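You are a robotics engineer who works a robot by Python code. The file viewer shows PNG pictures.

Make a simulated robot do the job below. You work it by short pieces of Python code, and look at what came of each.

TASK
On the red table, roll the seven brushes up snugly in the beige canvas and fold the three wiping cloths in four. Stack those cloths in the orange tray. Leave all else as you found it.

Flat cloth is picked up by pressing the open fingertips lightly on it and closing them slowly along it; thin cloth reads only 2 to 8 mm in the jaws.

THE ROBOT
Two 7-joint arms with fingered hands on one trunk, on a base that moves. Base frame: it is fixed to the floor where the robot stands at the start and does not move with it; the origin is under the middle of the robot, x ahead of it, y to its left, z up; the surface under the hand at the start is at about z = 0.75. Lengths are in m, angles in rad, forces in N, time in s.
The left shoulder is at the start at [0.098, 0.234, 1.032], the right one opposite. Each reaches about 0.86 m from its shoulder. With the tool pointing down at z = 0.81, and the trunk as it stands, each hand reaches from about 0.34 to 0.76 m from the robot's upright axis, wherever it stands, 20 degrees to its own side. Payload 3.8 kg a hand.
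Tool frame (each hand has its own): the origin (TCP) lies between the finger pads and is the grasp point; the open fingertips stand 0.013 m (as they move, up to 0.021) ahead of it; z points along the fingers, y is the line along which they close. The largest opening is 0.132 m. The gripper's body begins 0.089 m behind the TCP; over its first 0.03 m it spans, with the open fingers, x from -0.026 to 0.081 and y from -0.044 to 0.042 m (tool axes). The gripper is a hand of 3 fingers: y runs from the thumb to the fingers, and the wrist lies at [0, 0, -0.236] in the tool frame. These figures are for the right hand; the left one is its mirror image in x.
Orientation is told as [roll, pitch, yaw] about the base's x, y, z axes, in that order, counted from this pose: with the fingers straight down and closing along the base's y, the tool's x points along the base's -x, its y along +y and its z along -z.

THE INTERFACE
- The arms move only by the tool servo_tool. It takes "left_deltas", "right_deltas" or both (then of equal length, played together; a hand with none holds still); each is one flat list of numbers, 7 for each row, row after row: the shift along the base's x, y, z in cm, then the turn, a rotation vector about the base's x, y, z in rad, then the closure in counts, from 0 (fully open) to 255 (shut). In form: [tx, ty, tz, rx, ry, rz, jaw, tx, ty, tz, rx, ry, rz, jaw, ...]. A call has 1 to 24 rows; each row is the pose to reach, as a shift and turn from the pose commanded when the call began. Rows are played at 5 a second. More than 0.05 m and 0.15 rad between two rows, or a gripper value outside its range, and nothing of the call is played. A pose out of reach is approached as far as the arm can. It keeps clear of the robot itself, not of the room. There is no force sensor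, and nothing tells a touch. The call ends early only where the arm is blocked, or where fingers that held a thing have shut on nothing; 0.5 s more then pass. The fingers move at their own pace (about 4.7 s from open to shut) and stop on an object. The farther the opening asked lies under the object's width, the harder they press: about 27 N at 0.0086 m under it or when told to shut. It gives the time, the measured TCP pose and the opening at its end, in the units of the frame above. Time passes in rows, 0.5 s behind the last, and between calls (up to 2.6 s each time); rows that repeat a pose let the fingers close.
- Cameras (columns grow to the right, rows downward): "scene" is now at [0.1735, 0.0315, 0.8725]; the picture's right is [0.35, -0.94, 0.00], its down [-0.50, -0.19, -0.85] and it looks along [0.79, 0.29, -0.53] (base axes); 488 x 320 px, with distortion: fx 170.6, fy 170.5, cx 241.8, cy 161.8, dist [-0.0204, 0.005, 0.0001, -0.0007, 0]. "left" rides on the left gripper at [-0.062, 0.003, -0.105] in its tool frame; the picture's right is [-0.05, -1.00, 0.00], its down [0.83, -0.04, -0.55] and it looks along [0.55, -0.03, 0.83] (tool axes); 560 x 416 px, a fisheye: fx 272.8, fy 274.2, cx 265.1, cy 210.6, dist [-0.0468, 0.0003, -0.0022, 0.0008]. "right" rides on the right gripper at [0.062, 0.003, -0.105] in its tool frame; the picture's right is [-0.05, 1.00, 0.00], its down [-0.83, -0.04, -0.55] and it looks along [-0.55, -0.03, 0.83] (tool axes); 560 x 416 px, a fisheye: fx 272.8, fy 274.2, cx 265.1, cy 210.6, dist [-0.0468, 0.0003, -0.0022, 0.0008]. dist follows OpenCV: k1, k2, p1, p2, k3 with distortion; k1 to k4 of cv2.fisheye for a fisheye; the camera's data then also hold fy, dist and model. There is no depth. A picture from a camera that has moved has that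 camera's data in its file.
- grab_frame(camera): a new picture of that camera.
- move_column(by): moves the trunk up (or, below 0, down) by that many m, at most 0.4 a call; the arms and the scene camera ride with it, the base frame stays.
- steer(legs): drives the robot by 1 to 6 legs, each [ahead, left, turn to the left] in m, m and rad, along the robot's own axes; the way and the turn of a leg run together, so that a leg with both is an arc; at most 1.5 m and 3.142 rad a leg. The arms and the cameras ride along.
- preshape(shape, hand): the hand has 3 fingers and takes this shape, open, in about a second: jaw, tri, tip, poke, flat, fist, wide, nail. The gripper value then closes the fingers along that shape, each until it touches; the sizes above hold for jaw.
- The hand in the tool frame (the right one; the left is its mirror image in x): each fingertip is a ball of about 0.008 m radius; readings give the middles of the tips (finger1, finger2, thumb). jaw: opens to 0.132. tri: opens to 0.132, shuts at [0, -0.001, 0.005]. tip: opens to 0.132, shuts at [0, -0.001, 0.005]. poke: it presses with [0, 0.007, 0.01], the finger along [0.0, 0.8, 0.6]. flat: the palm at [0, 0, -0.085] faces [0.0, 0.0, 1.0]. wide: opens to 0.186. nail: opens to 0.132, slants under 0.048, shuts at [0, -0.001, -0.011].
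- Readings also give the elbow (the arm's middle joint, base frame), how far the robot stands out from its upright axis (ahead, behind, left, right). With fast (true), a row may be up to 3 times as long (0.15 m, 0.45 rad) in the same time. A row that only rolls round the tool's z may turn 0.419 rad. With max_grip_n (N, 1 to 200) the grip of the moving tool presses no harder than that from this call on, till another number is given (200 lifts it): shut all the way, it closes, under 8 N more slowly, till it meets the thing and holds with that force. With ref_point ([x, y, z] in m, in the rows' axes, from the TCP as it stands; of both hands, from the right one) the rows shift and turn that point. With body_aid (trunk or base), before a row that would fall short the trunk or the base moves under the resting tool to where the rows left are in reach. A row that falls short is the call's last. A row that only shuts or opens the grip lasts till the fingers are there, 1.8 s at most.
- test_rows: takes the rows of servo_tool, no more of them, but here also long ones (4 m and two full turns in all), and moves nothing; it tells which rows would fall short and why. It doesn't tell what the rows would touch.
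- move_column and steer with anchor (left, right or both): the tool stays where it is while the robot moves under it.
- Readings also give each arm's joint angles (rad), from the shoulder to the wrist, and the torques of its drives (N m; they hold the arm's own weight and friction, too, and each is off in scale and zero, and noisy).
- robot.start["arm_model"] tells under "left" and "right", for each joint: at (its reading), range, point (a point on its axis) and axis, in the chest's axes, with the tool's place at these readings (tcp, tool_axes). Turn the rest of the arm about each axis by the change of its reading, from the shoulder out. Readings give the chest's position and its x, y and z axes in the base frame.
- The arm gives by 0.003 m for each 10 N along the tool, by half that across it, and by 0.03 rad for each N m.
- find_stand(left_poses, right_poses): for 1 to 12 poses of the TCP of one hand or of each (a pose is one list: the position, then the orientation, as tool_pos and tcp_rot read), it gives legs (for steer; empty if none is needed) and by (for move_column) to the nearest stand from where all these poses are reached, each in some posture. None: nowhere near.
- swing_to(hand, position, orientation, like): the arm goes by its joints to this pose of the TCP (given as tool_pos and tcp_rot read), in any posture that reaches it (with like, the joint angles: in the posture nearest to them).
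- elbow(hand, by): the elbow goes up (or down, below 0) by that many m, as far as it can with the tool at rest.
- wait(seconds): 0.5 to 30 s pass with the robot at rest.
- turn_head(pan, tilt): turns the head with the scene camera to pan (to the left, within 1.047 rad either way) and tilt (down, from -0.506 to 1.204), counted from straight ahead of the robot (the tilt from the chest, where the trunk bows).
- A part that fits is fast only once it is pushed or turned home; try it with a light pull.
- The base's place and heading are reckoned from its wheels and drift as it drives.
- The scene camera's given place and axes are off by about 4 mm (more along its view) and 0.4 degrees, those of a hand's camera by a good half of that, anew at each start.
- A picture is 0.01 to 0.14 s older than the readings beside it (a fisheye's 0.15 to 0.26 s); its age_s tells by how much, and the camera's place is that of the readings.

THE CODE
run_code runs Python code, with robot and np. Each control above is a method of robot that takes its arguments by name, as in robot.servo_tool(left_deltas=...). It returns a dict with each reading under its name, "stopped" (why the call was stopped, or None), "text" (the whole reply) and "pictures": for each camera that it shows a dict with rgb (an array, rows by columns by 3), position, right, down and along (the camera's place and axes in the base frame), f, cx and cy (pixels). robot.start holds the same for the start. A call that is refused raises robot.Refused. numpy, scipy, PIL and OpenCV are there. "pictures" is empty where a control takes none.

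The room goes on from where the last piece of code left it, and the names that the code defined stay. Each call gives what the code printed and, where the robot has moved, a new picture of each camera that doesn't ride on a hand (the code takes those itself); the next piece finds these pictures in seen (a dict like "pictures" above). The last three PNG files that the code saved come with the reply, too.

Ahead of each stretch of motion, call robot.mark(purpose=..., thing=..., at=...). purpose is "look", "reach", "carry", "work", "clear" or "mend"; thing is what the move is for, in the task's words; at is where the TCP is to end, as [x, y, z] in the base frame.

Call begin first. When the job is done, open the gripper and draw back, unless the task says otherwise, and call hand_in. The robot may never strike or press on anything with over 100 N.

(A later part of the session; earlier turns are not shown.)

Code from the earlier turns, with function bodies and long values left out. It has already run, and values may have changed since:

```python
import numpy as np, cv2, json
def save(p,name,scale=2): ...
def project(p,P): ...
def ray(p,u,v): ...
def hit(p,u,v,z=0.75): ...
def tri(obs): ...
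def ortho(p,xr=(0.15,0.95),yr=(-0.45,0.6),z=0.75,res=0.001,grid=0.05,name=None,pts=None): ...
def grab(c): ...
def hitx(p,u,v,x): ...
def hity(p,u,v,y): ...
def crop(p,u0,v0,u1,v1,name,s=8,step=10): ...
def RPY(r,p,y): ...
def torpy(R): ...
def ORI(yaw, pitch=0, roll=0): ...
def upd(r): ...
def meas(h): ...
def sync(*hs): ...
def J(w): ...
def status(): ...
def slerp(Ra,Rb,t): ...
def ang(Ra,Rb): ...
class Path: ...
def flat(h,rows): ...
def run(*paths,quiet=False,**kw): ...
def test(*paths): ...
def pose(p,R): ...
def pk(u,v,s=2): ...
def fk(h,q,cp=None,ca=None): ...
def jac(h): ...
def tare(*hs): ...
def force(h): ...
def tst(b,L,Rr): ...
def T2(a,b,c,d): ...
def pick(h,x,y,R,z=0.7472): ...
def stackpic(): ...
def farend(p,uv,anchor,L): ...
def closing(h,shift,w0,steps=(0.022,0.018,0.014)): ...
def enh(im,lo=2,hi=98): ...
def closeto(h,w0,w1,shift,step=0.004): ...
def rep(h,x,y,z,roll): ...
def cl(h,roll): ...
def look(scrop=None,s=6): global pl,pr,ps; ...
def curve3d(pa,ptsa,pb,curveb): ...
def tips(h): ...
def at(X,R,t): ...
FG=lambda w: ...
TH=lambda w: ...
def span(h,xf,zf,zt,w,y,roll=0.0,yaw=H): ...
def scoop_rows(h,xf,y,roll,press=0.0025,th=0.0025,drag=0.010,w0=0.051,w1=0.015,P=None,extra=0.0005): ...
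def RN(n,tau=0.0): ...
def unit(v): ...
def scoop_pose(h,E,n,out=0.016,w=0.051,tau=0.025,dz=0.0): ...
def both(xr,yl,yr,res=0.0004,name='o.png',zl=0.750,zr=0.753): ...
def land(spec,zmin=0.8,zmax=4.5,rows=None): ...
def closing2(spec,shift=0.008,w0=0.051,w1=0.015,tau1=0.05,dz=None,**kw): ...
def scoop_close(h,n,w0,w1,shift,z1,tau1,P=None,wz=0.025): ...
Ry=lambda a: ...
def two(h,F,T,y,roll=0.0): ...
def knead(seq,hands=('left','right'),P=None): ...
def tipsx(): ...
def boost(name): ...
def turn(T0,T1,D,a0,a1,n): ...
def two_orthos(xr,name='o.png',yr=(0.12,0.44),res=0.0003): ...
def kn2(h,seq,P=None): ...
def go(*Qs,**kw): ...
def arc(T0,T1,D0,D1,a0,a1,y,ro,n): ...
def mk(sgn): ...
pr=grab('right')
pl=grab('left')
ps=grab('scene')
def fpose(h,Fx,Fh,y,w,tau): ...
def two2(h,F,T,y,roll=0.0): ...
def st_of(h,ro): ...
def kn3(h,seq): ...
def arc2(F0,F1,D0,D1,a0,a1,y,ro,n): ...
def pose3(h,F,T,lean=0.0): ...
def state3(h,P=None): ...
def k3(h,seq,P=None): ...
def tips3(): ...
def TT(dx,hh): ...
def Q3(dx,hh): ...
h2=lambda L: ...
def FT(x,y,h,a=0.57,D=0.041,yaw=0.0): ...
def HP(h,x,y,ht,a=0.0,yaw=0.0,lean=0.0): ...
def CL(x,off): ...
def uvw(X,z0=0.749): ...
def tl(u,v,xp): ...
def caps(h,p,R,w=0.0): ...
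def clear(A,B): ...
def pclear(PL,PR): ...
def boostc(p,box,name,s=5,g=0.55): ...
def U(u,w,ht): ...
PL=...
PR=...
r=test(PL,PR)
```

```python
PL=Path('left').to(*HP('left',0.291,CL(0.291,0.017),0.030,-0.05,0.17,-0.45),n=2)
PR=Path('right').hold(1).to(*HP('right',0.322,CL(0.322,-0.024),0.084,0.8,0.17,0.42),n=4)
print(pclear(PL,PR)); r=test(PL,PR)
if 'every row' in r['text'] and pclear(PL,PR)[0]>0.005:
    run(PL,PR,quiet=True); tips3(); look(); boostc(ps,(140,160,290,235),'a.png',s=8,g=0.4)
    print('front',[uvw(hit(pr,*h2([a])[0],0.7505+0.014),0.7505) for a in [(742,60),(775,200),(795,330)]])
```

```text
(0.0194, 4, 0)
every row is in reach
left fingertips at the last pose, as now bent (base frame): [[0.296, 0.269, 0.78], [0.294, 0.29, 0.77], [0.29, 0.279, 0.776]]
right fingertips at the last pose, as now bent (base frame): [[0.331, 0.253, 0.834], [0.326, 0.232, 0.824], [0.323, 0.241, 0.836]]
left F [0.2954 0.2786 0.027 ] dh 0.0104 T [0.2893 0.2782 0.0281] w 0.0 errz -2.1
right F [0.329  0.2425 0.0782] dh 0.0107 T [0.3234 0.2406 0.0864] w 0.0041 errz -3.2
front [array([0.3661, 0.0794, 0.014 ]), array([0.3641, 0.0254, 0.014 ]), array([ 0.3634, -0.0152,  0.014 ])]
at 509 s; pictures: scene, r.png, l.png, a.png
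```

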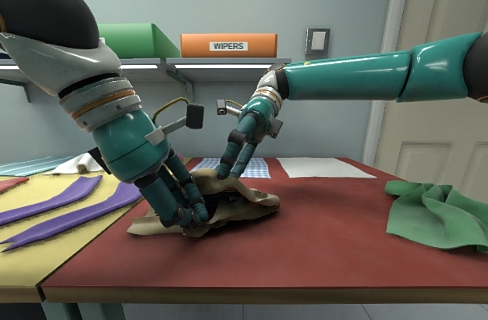

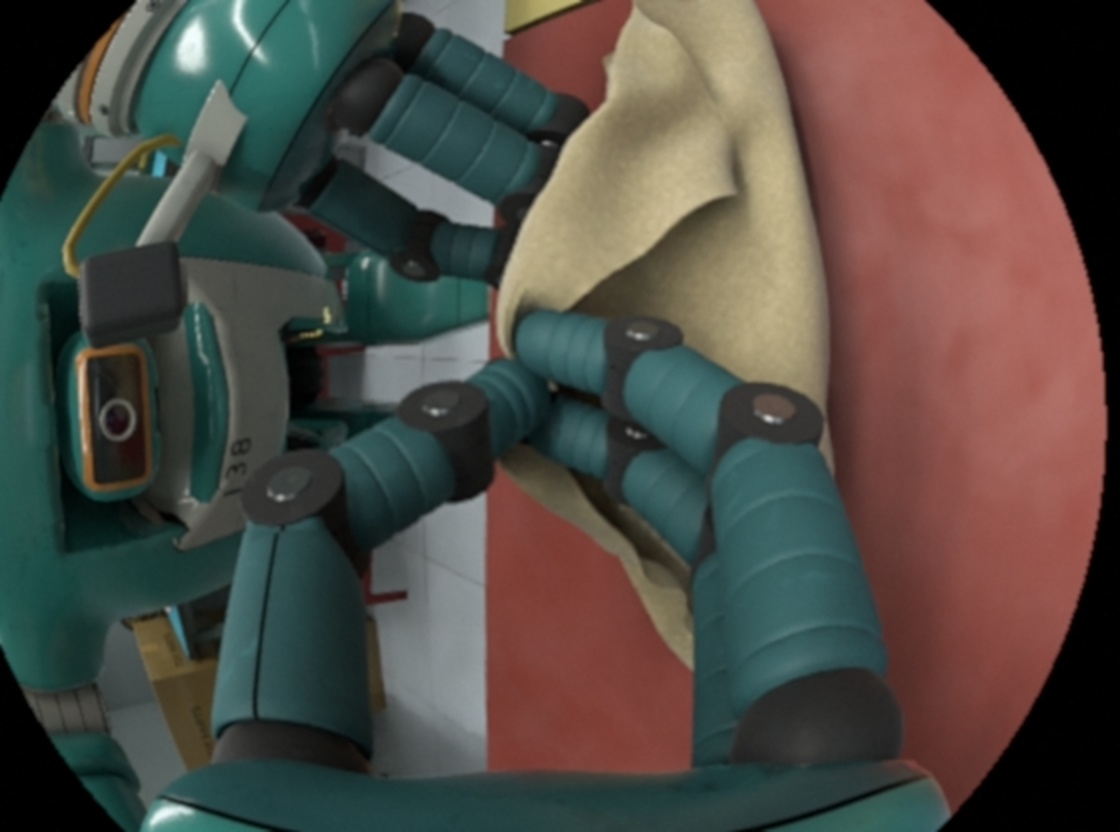

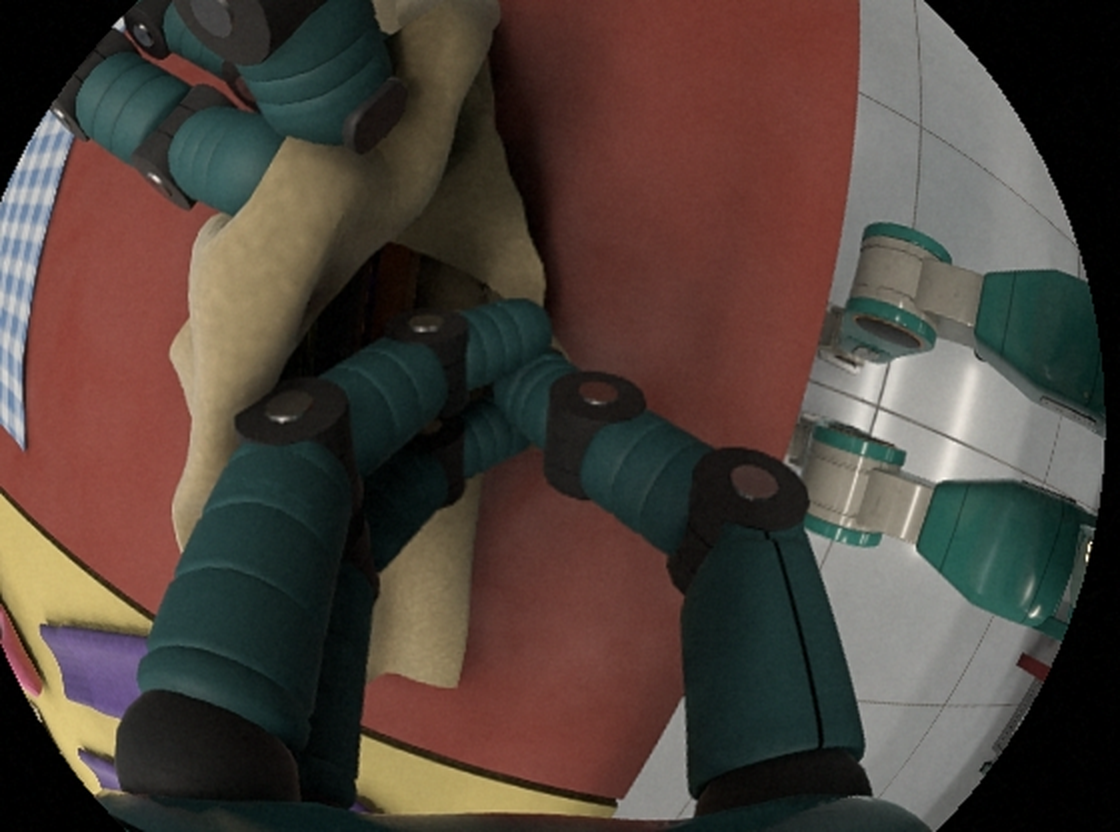

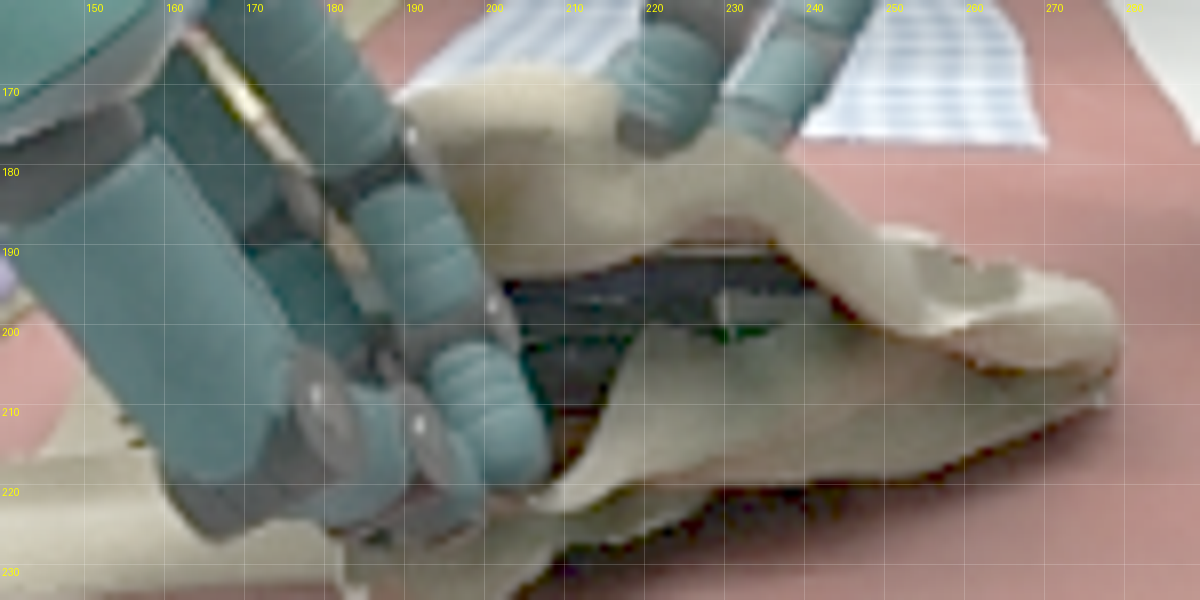

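```python
for z in (0.008,0.016): print('front',[uvw(hit(pr,*h2([a])[0],0.7505+z),0.7505) for a in [(770,20),(802,140),(825,280),(830,370)]])
print('orange rear',uvw(hit(pl,*h2([(417,280)])[0],0.7475+0.008),0.7475))
for x in (0.345,0.355,0.365): print(x,[round(float(hitx(ps,225,v,x)[2]-0.749),4) for v in (191,197,201,203,211)])
boostc(pl,(130,90,260,220),'b.png',s=6,g=0.4)
```

```text
front [array([0.3808, 0.0978, 0.008 ]), array([0.377, 0.046, 0.008]), array([ 0.3741, -0.0007,  0.008 ]), array([ 0.3719, -0.0276,  0.008 ])]
front [array([0.3819, 0.0915, 0.016 ]), array([0.3783, 0.0423, 0.016 ]), array([ 0.3756, -0.0022,  0.016 ]), array([ 0.3735, -0.0278,  0.016 ])]
orange rear [ 0.3294 -0.0073  0.008 ]
0.345 [0.0471, 0.0364, 0.0291, 0.0254, 0.0106]
0.355 [0.0426, 0.0315, 0.0239, 0.0201, 0.0047]
0.365 [0.0381, 0.0266, 0.0188, 0.0148, -0.0012]
at 509 s; pictures: b.png
```

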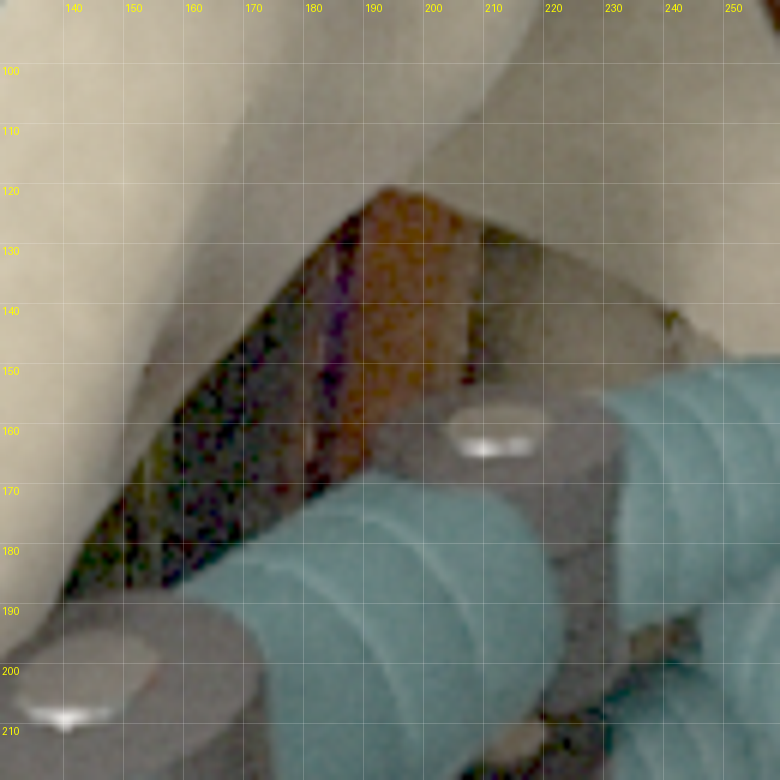

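```python
PL=Path('left').to(*HP('left',0.291,CL(0.291,0.015),0.040,-0.05,0.17,-0.45),n=4)
PR=Path('right').to(*HP('right',0.322,CL(0.322,-0.023),0.104,0.8,0.17,0.42),n=4)
print(pclear(PL,PR)); r=test(PL,PR)
if 'every row' in r['text'] and pclear(PL,PR)[0]>0.005:
    run(PL,PR,quiet=True); tips3(); look(); boostc(ps,(140,160,290,235),'a.png',s=8,g=0.4); boostc(pl,(110,30,260,320),'b.png',s=4,g=0.4)
```

```text
(0.0197, 4, 0)
every row is in reach
left fingertips at the last pose, as now bent (base frame): [[0.296, 0.267, 0.79], [0.294, 0.288, 0.78], [0.29, 0.277, 0.786]]
right fingertips at the last pose, as now bent (base frame): [[0.331, 0.254, 0.854], [0.326, 0.233, 0.844], [0.323, 0.242, 0.856]]
left F [0.2954 0.2764 0.0371] dh 0.0104 T [0.2893 0.276  0.0382] w 0.0 errz -2.0
right F [0.3285 0.2437 0.0985] dh 0.0108 T [0.3227 0.2418 0.1067] w 0.0041 errz -2.9
at 510 s; pictures: scene, l.png, a.png, b.png
```

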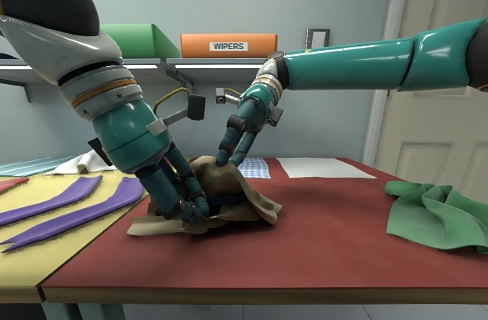

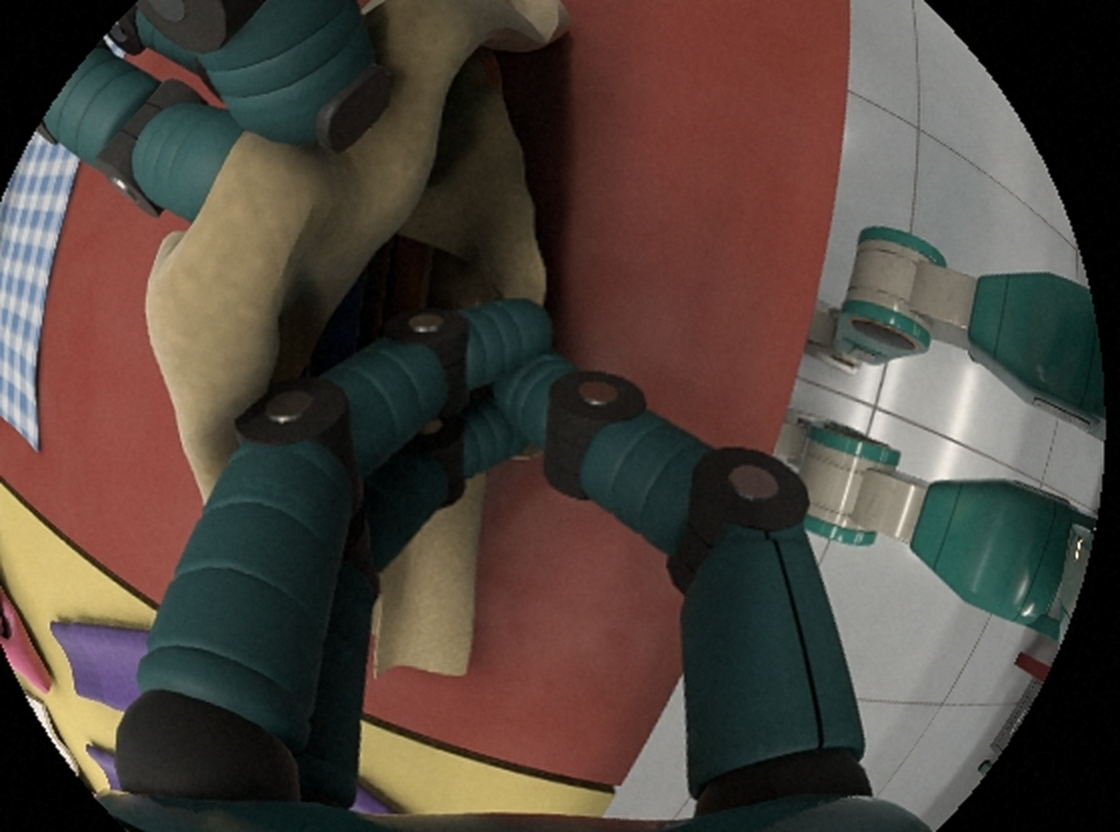

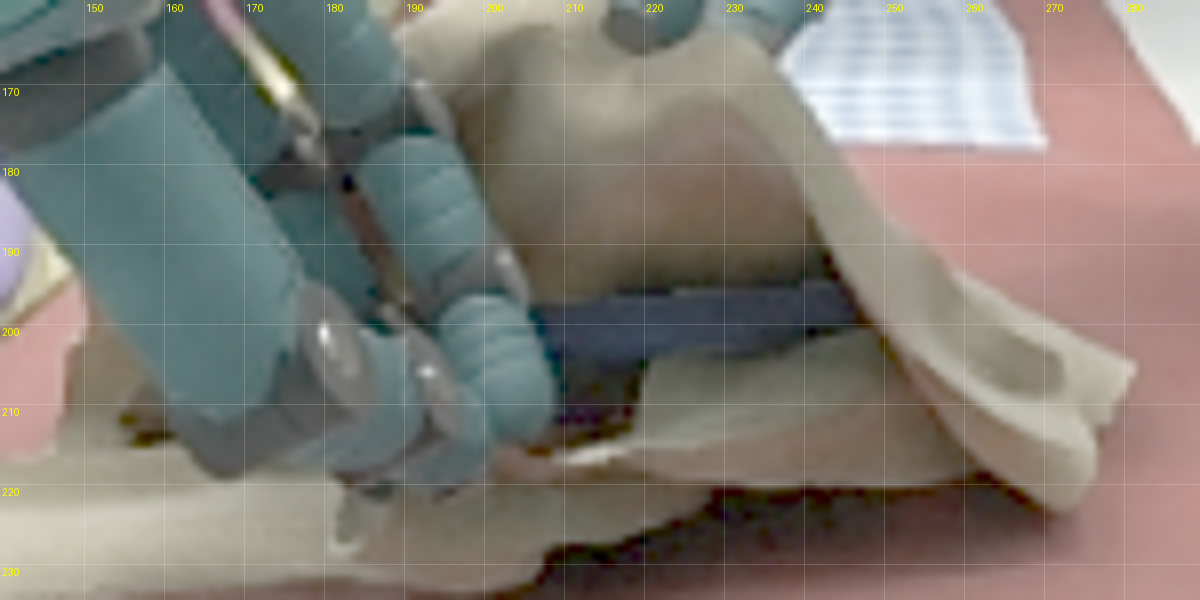

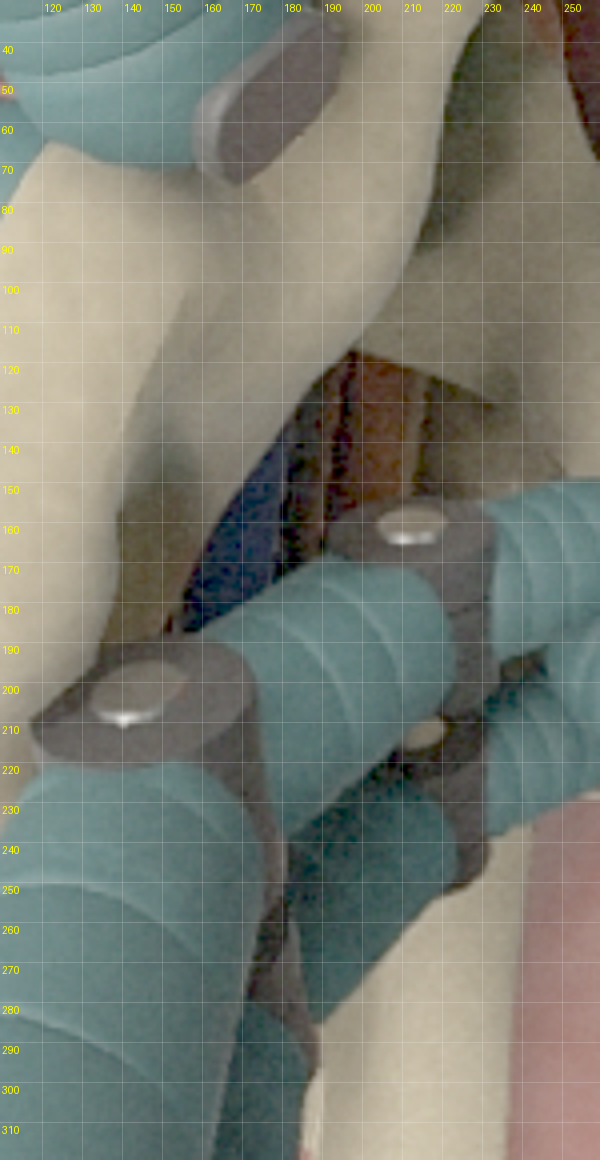

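```python
PR=Path('right').to(*HP('right',0.360,CL(0.36,-0.020),0.115,0.72,0.17,0.38),n=4).to(*HP('right',0.400,CL(0.40,-0.019),0.105,0.58,0.17,0.3),n=4).to(*HP('right',0.432,CL(0.432,-0.019),0.084,0.45,0.17,0.22),n=4)
PL=Path('left').hold(1).to(*HP('left',0.295,CL(0.295,0.004),0.052,-0.07,0.17,-0.35),n=3).to(*HP('left',0.303,CL(0.303,-0.006),0.062,-0.10,0.17,-0.22),n=4).to(*HP('left',0.314,CL(0.314,-0.010),0.069,-0.14,0.17,-0.12),n=4)
print(pclear(PL,PR)); r=test(PL,PR)
if 'every row' in r['text'] and pclear(PL,PR)[0]>0.005:
    run(PL,PR,quiet=True); tips3(); look((130,140,290,245),s=7)
```

```text
(0.0209, 5, 0)
every row is in reach
left fingertips at the last pose, as now bent (base frame): [[0.32, 0.245, 0.815], [0.317, 0.268, 0.813], [0.313, 0.256, 0.815]]
right fingertips at the last pose, as now bent (base frame): [[0.438, 0.278, 0.834], [0.44, 0.255, 0.828], [0.431, 0.265, 0.836]]
left F [0.3189 0.2566 0.0666] dh 0.0029 T [0.3128 0.2557 0.0674] w 0.0 errz -1.6
right F [0.4398 0.2669 0.0809] dh 0.0066 T [0.4315 0.2653 0.0867] w 0.0041 errz -2.7
at 514 s; pictures: scene, r.png, l.png, a.png
```

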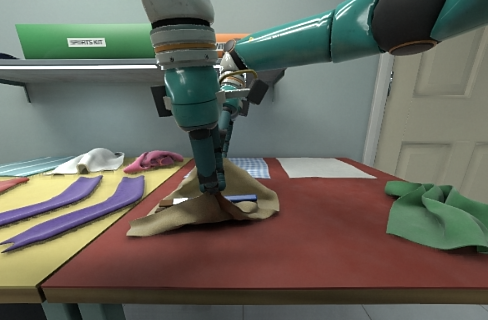

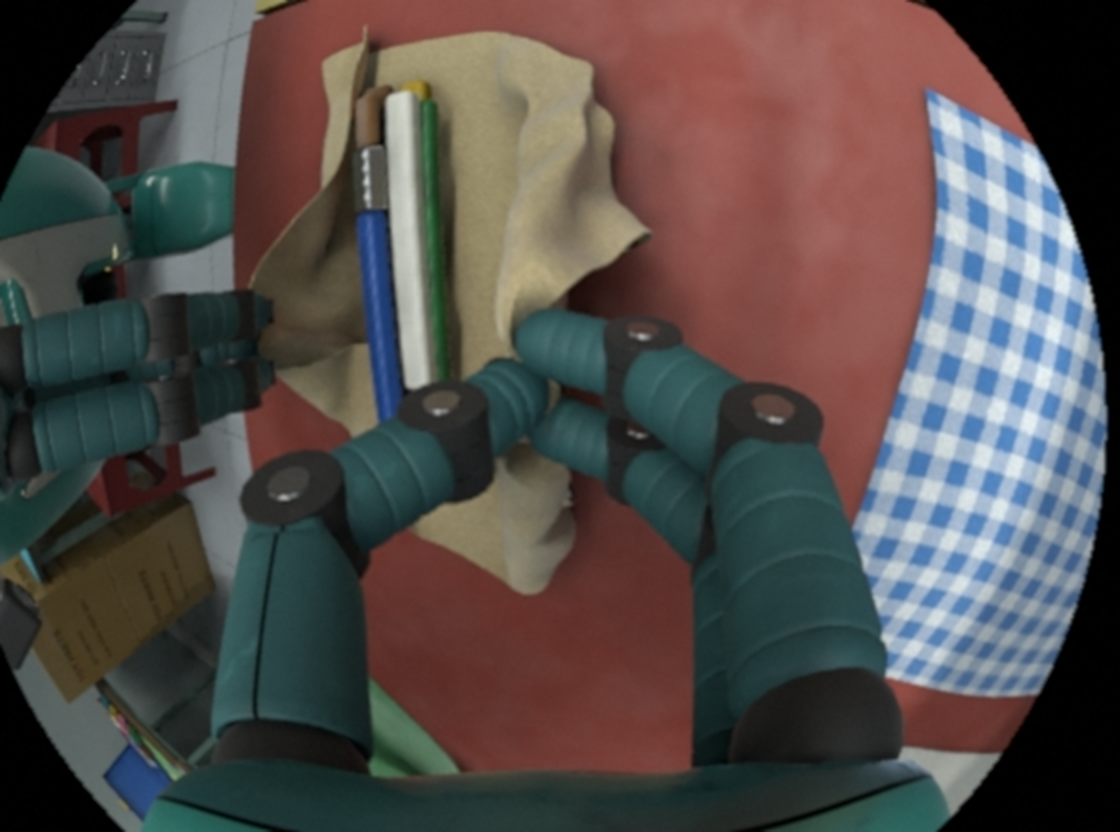

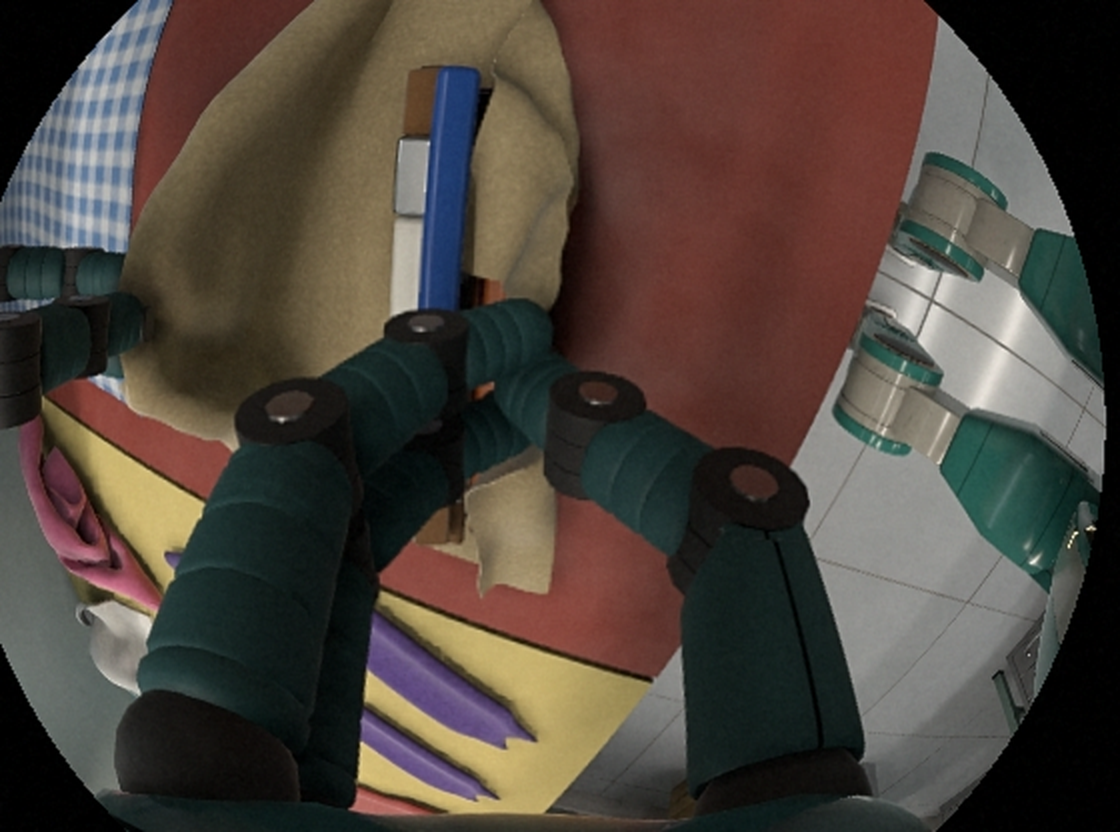

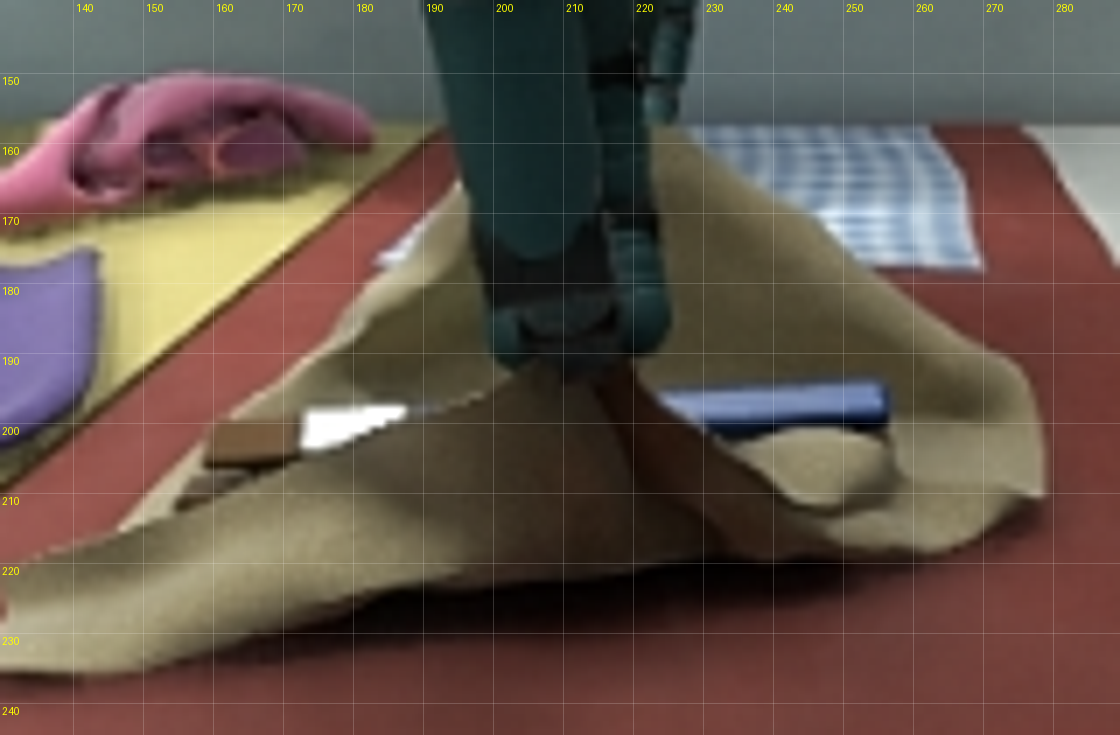

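```python
crop(pr,160,25,250,220,'c.png',s=5); crop(pl,180,20,300,170,'b.png',s=6)
for n,(a,b) in {'blue':((458,69),(256,196.5))}.items():
    X,e=tri([(pl,*h2([a])[0]),(ps,*b)]); print(n,uvw(X),np.round(e,4))
for n,(a,b) in {'blue':((372,92),(159,202))}.items():
    X,e=tri([(pr,*h2([a])[0]),(ps,*b)]); print(n,uvw(X),np.round(e,4))
print('white ferrule',uvw(tri([(pl,*h2([(408,214)])[0]),(pr,*h2([(417,388)])[0])])[0]))
for n,a,z in (('green front-bottom',(448,300),0.002),('green top',(437,300),0.014),('white front',(428,300),0.02)):
    print(n,uvw(hit(pr,*h2([a])[0],0.7505+z),0.7505))
for n,a,z in (('orange rear',(502,290),0.009),('rear sil',(562,270),0.012),('rear sil',(578,150),0.01),('rear sil',(553,540),0.008),('white front',(392,280),0.022),('blue',(440,280),0.031)):
    print(n,uvw(hit(pl,*h2([a])[0],0.7475+z),0.7475))
```

```text
blue [ 0.3471 -0.0849  0.0302] [0.0027 0.0027]
blue [0.3532 0.0779 0.0297] [0.0017 0.0017]
white ferrule [ 0.3608 -0.0422  0.0282]
green front-bottom [ 0.3643 -0.0115  0.002 ]
green top [ 0.3665 -0.0097  0.014 ]
white front [ 0.3662 -0.0087  0.02  ]
orange rear [ 0.3359 -0.0165  0.009 ]
rear sil [ 0.3158 -0.0259  0.012 ]
rear sil [ 0.314 -0.065  0.01 ]
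rear sil [0.3106 0.0823 0.008 ]
white front [ 0.3702 -0.0198  0.022 ]
blue [ 0.3494 -0.023   0.031 ]
at 514 s; pictures: c.png, b.png
```

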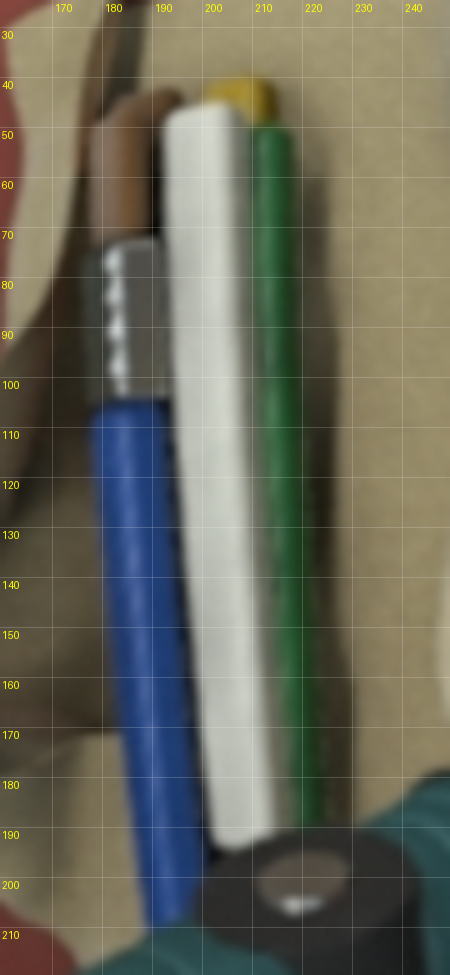

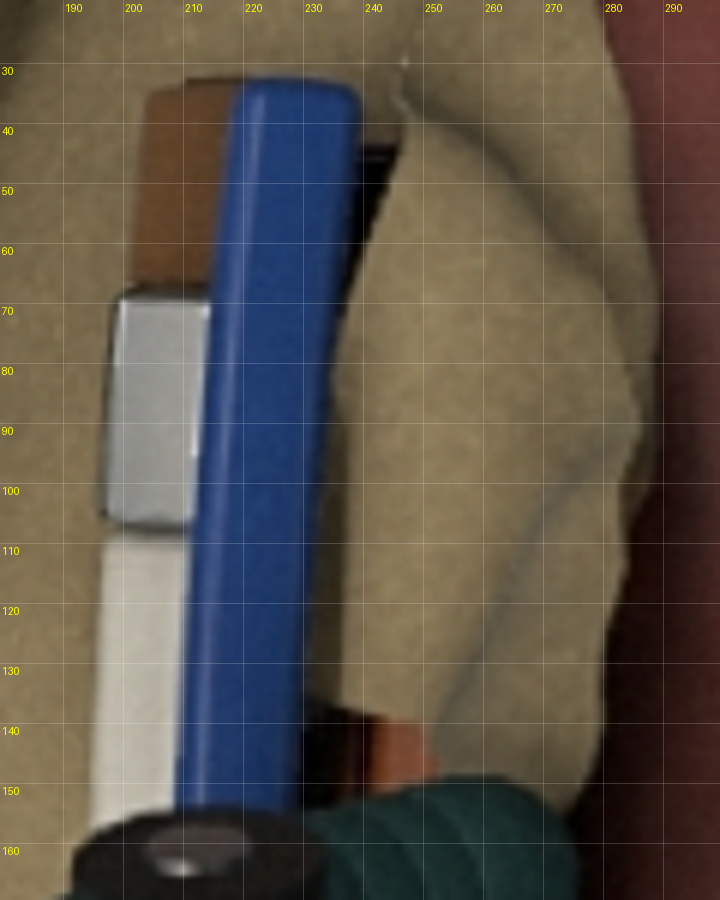

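```python
robot.mark(purpose='work',thing='near flap of the beige canvas',at=[0.372,0.263,0.80])
PL=Path('left').to(*HP('left',0.326,CL(0.326,-0.010),0.079,-0.18,0.17,-0.1),n=3).to(*HP('left',0.346,CL(0.346,-0.010),0.076,-0.2,0.17,-0.1),n=3).to(*HP('left',0.362,CL(0.362,-0.010),0.066,-0.2,0.17,-0.1),n=3).to(*HP('left',0.372,CL(0.372,-0.010),0.053,-0.15,0.17,-0.1),n=3)
PR=Path('right').hold(6).to(*HP('right',0.447,CL(0.447,-0.019),0.070,0.45,0.17,0.25),n=6)
print(pclear(PL,PR)); r=test(PL,PR)
if 'every row' in r['text'] and pclear(PL,PR)[0]>0.005:
    run(PL,PR,quiet=True); tips3(); look((130,140,290,245),s=7)
```

```text
(0.012, 4, 7)
every row is in reach
left fingertips at the last pose, as now bent (base frame): [[0.378, 0.255, 0.799], [0.375, 0.278, 0.797], [0.371, 0.266, 0.799]]
right fingertips at the last pose, as now bent (base frame): [[0.453, 0.281, 0.82], [0.455, 0.258, 0.814], [0.446, 0.268, 0.822]]
left F [0.3772 0.2663 0.0505] dh 0.0024 T [0.3711 0.2654 0.0511] w 0.0 errz -1.8
right F [0.4542 0.2702 0.0669] dh 0.0073 T [0.4461 0.2685 0.0727] w 0.0041 errz -2.8
at 516 s; pictures: scene, r.png, l.png, a.png
```

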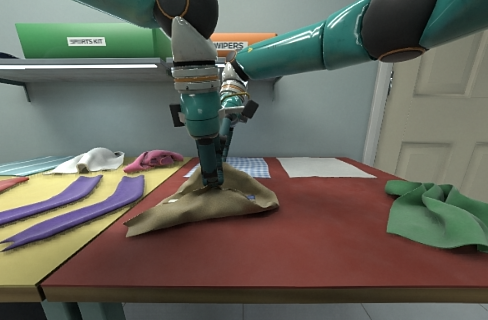

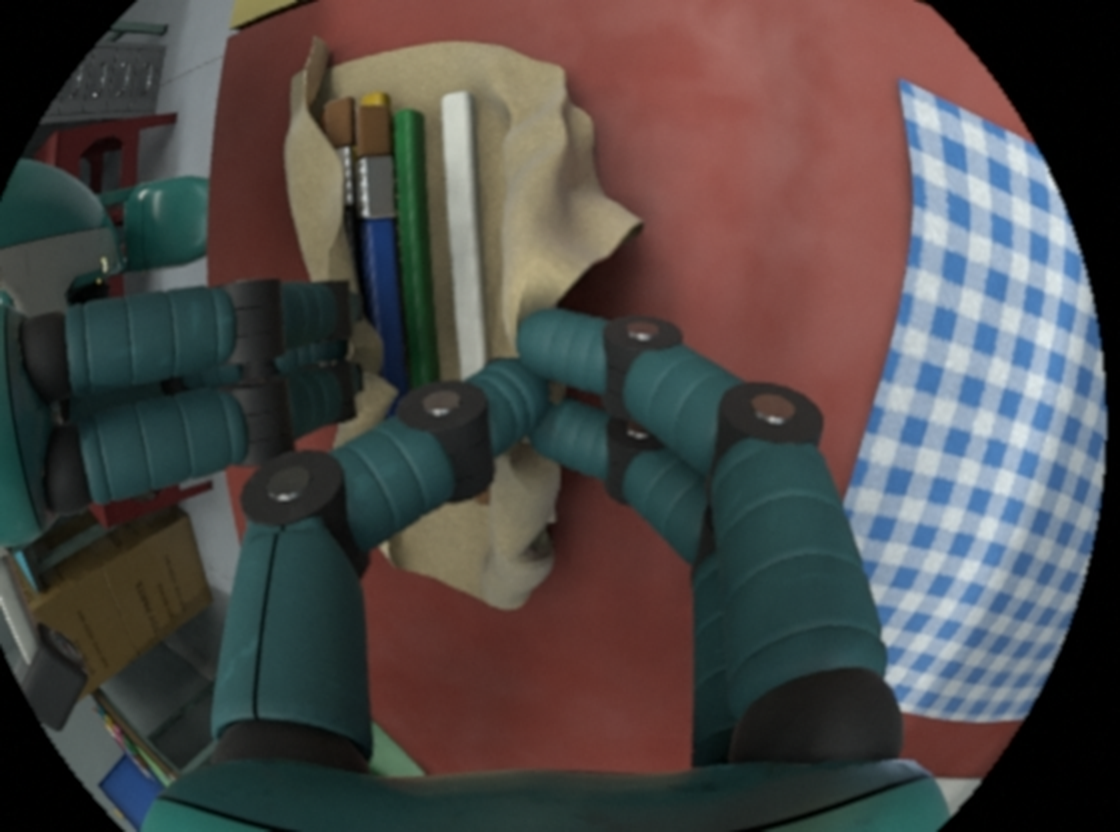

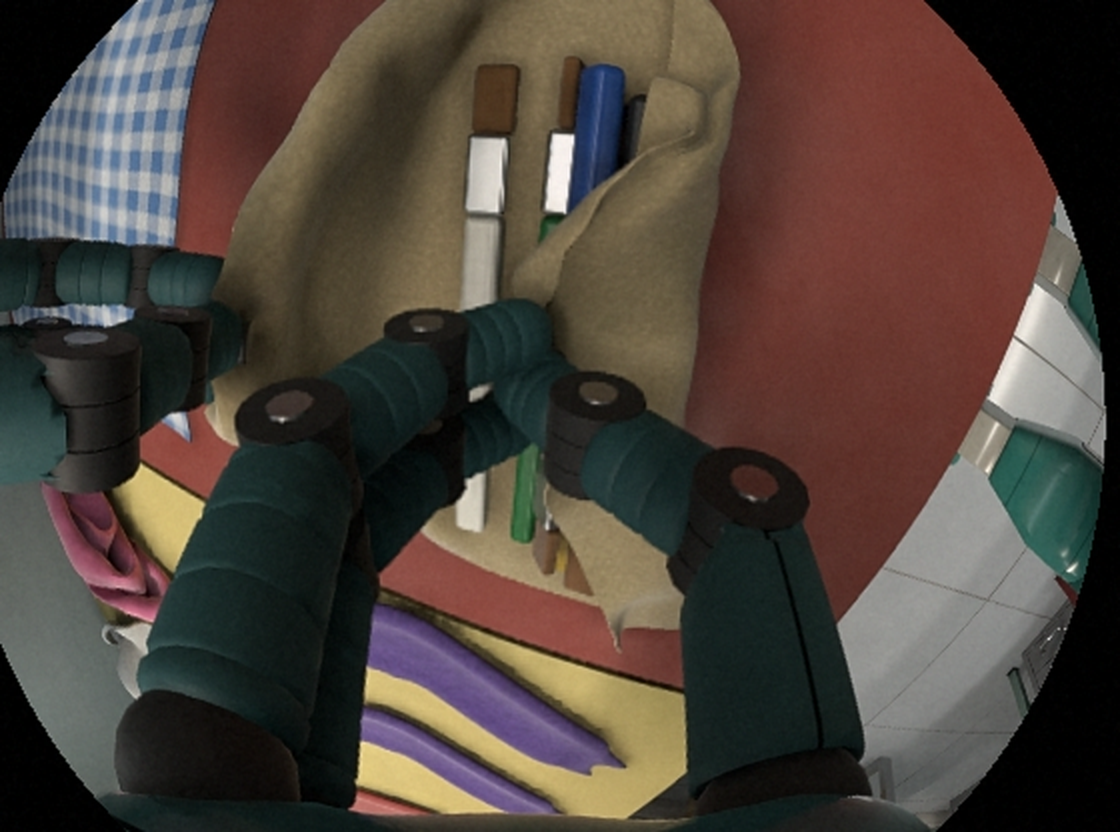

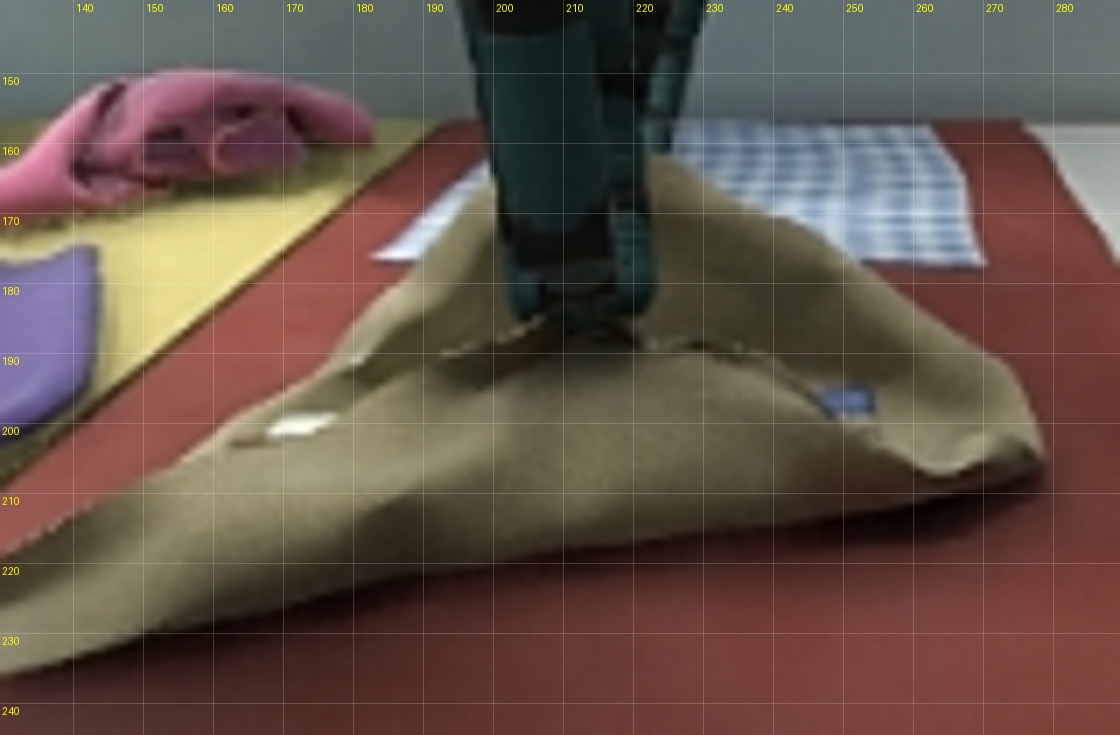

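```python
for n,(a,b) in {'white':((470,528),(456,93)),'green':((522,541),(408,111)),'blue':((543,570),(375,105)),'black':((577,590),(340,100)),'corner':((619,651),(316,38))}.items():
    X,e=tri([(pl,*h2([a])[0]),(pr,*h2([b])[0])]); print(n,uvw(X),np.round(e,4))
for n,a,z in (('rear sil',(740,70),0.008),('rear sil',(716,220),0.012),('rear sil',(695,350),0.012),('white',(487,210),0.011),('green',(557,210),0.014),('blue',(597,100),0.02),('black',(636,110),0.02),('edge',(590,200),0.025),('edge',(640,155),0.024),('edge',(690,90),0.02)):
    print(n,uvw(hit(pl,*h2([a])[0],0.7475+z),0.7475))
crop(pl,215,0,385,200,'b.png',s=5)
```

```text
white [0.4002 0.0719 0.0096] [0.0001 0.0001]
green [0.3796 0.0699 0.0117] [0.0009 0.0009]
blue [0.3697 0.0741 0.0197] [0.0014 0.0014]
black [0.3559 0.0792 0.0227] [0.0002 0.0002]
corner [0.3348 0.1193 0.0146] [0.0002 0.0002]
rear sil [ 0.3279 -0.0936  0.008 ]
rear sil [ 0.3314 -0.0484  0.012 ]
rear sil [ 0.3319 -0.01    0.012 ]
white [ 0.3962 -0.0436  0.011 ]
green [ 0.3751 -0.0454  0.014 ]
blue [ 0.3655 -0.0771  0.02  ]
black [ 0.3554 -0.0753  0.02  ]
edge [ 0.3648 -0.0499  0.025 ]
edge [ 0.3533 -0.0631  0.024 ]
edge [ 0.342  -0.0829  0.02  ]
at 516 s; pictures: b.png
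```

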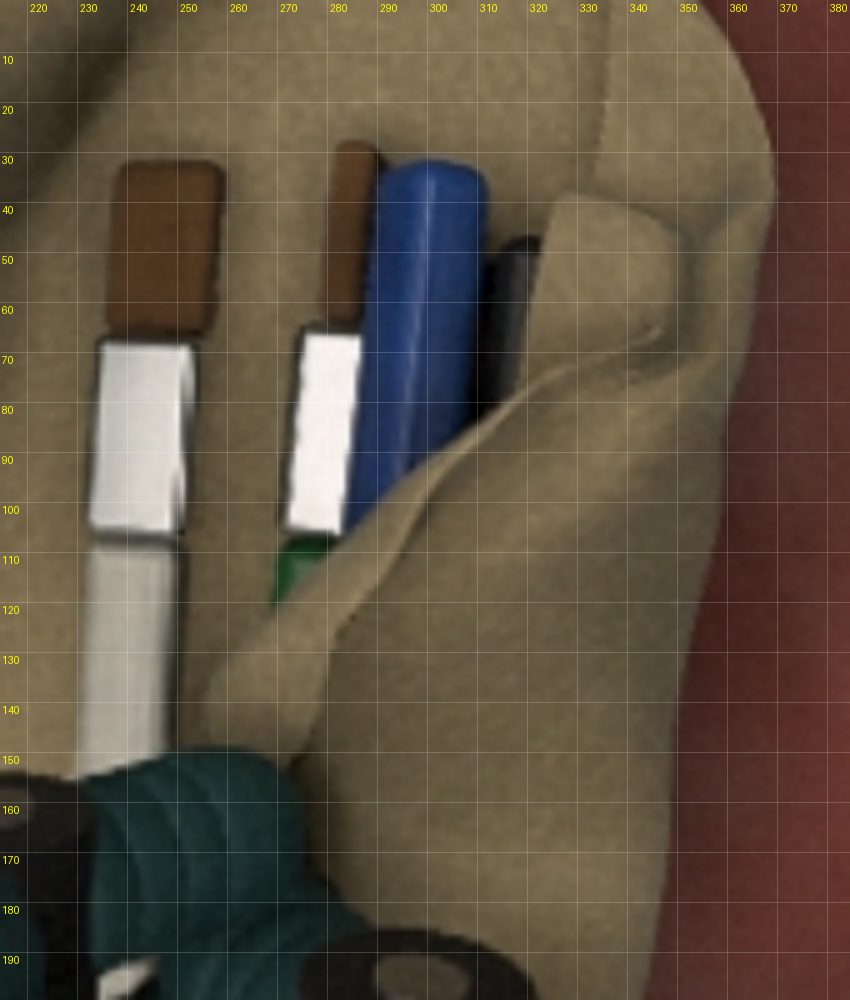

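```python
robot.mark(purpose='mend',thing='beige canvas with the brushes',at=[0.36,0.265,0.853])
PL=Path('left').to(*HP('left',0.358,CL(0.358,-0.009),0.072,-0.25,0.17,-0.2),n=3).to(*HP('left',0.352,CL(0.352,-0.007),0.086,-0.32,0.17,-0.25),n=4).to(*HP('left',0.360,CL(0.36,-0.006),0.106,-0.35,0.17,-0.25),n=5)
PR=Path('right').to(*HP('right',0.430,CL(0.43,-0.019),0.094,0.55,0.17,0.3),n=3).to(*HP('right',0.401,CL(0.401,-0.019),0.116,0.70,0.17,0.37),n=4).to(*HP('right',0.412,CL(0.412,-0.019),0.103,0.68,0.17,0.37),n=5)
print(pclear(PL,PR)); r=test(PL,PR)
w=[q[0]-q[1][:,2]*0.236 for q in PR.rows]; print(np.round(w,3)[[2,4,6,8,11]])
if 'every row' in r['text'] and pclear(PL,PR)[0]>0.004:
    run(PL,PR,quiet=True); tips3(); look((130,130,290,245),s=7)
```

```text
(0.0075, 4, 6)
every row is in reach
left fingertips at the last pose, as now bent (base frame): [[0.365, 0.257, 0.855], [0.364, 0.28, 0.849], [0.359, 0.268, 0.851]]
right fingertips at the last pose, as now bent (base frame): [[0.42, 0.274, 0.853], [0.418, 0.252, 0.844], [0.412, 0.261, 0.856]]
[[0.543 0.203 1.047]
 [0.542 0.189 1.046]
 [0.54  0.175 1.043]
 [0.543 0.176 1.039]
 [0.547 0.178 1.033]]
left F [0.3648 0.268  0.1045] dh 0.0058 T [0.3587 0.2674 0.1039] w 0.0 errz -1.8
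right F [0.4194 0.2636 0.0986] dh 0.0101 T [0.4128 0.2617 0.106 ] w 0.0041 errz -2.7
at 519 s; pictures: scene, r.png, l.png, a.png
```

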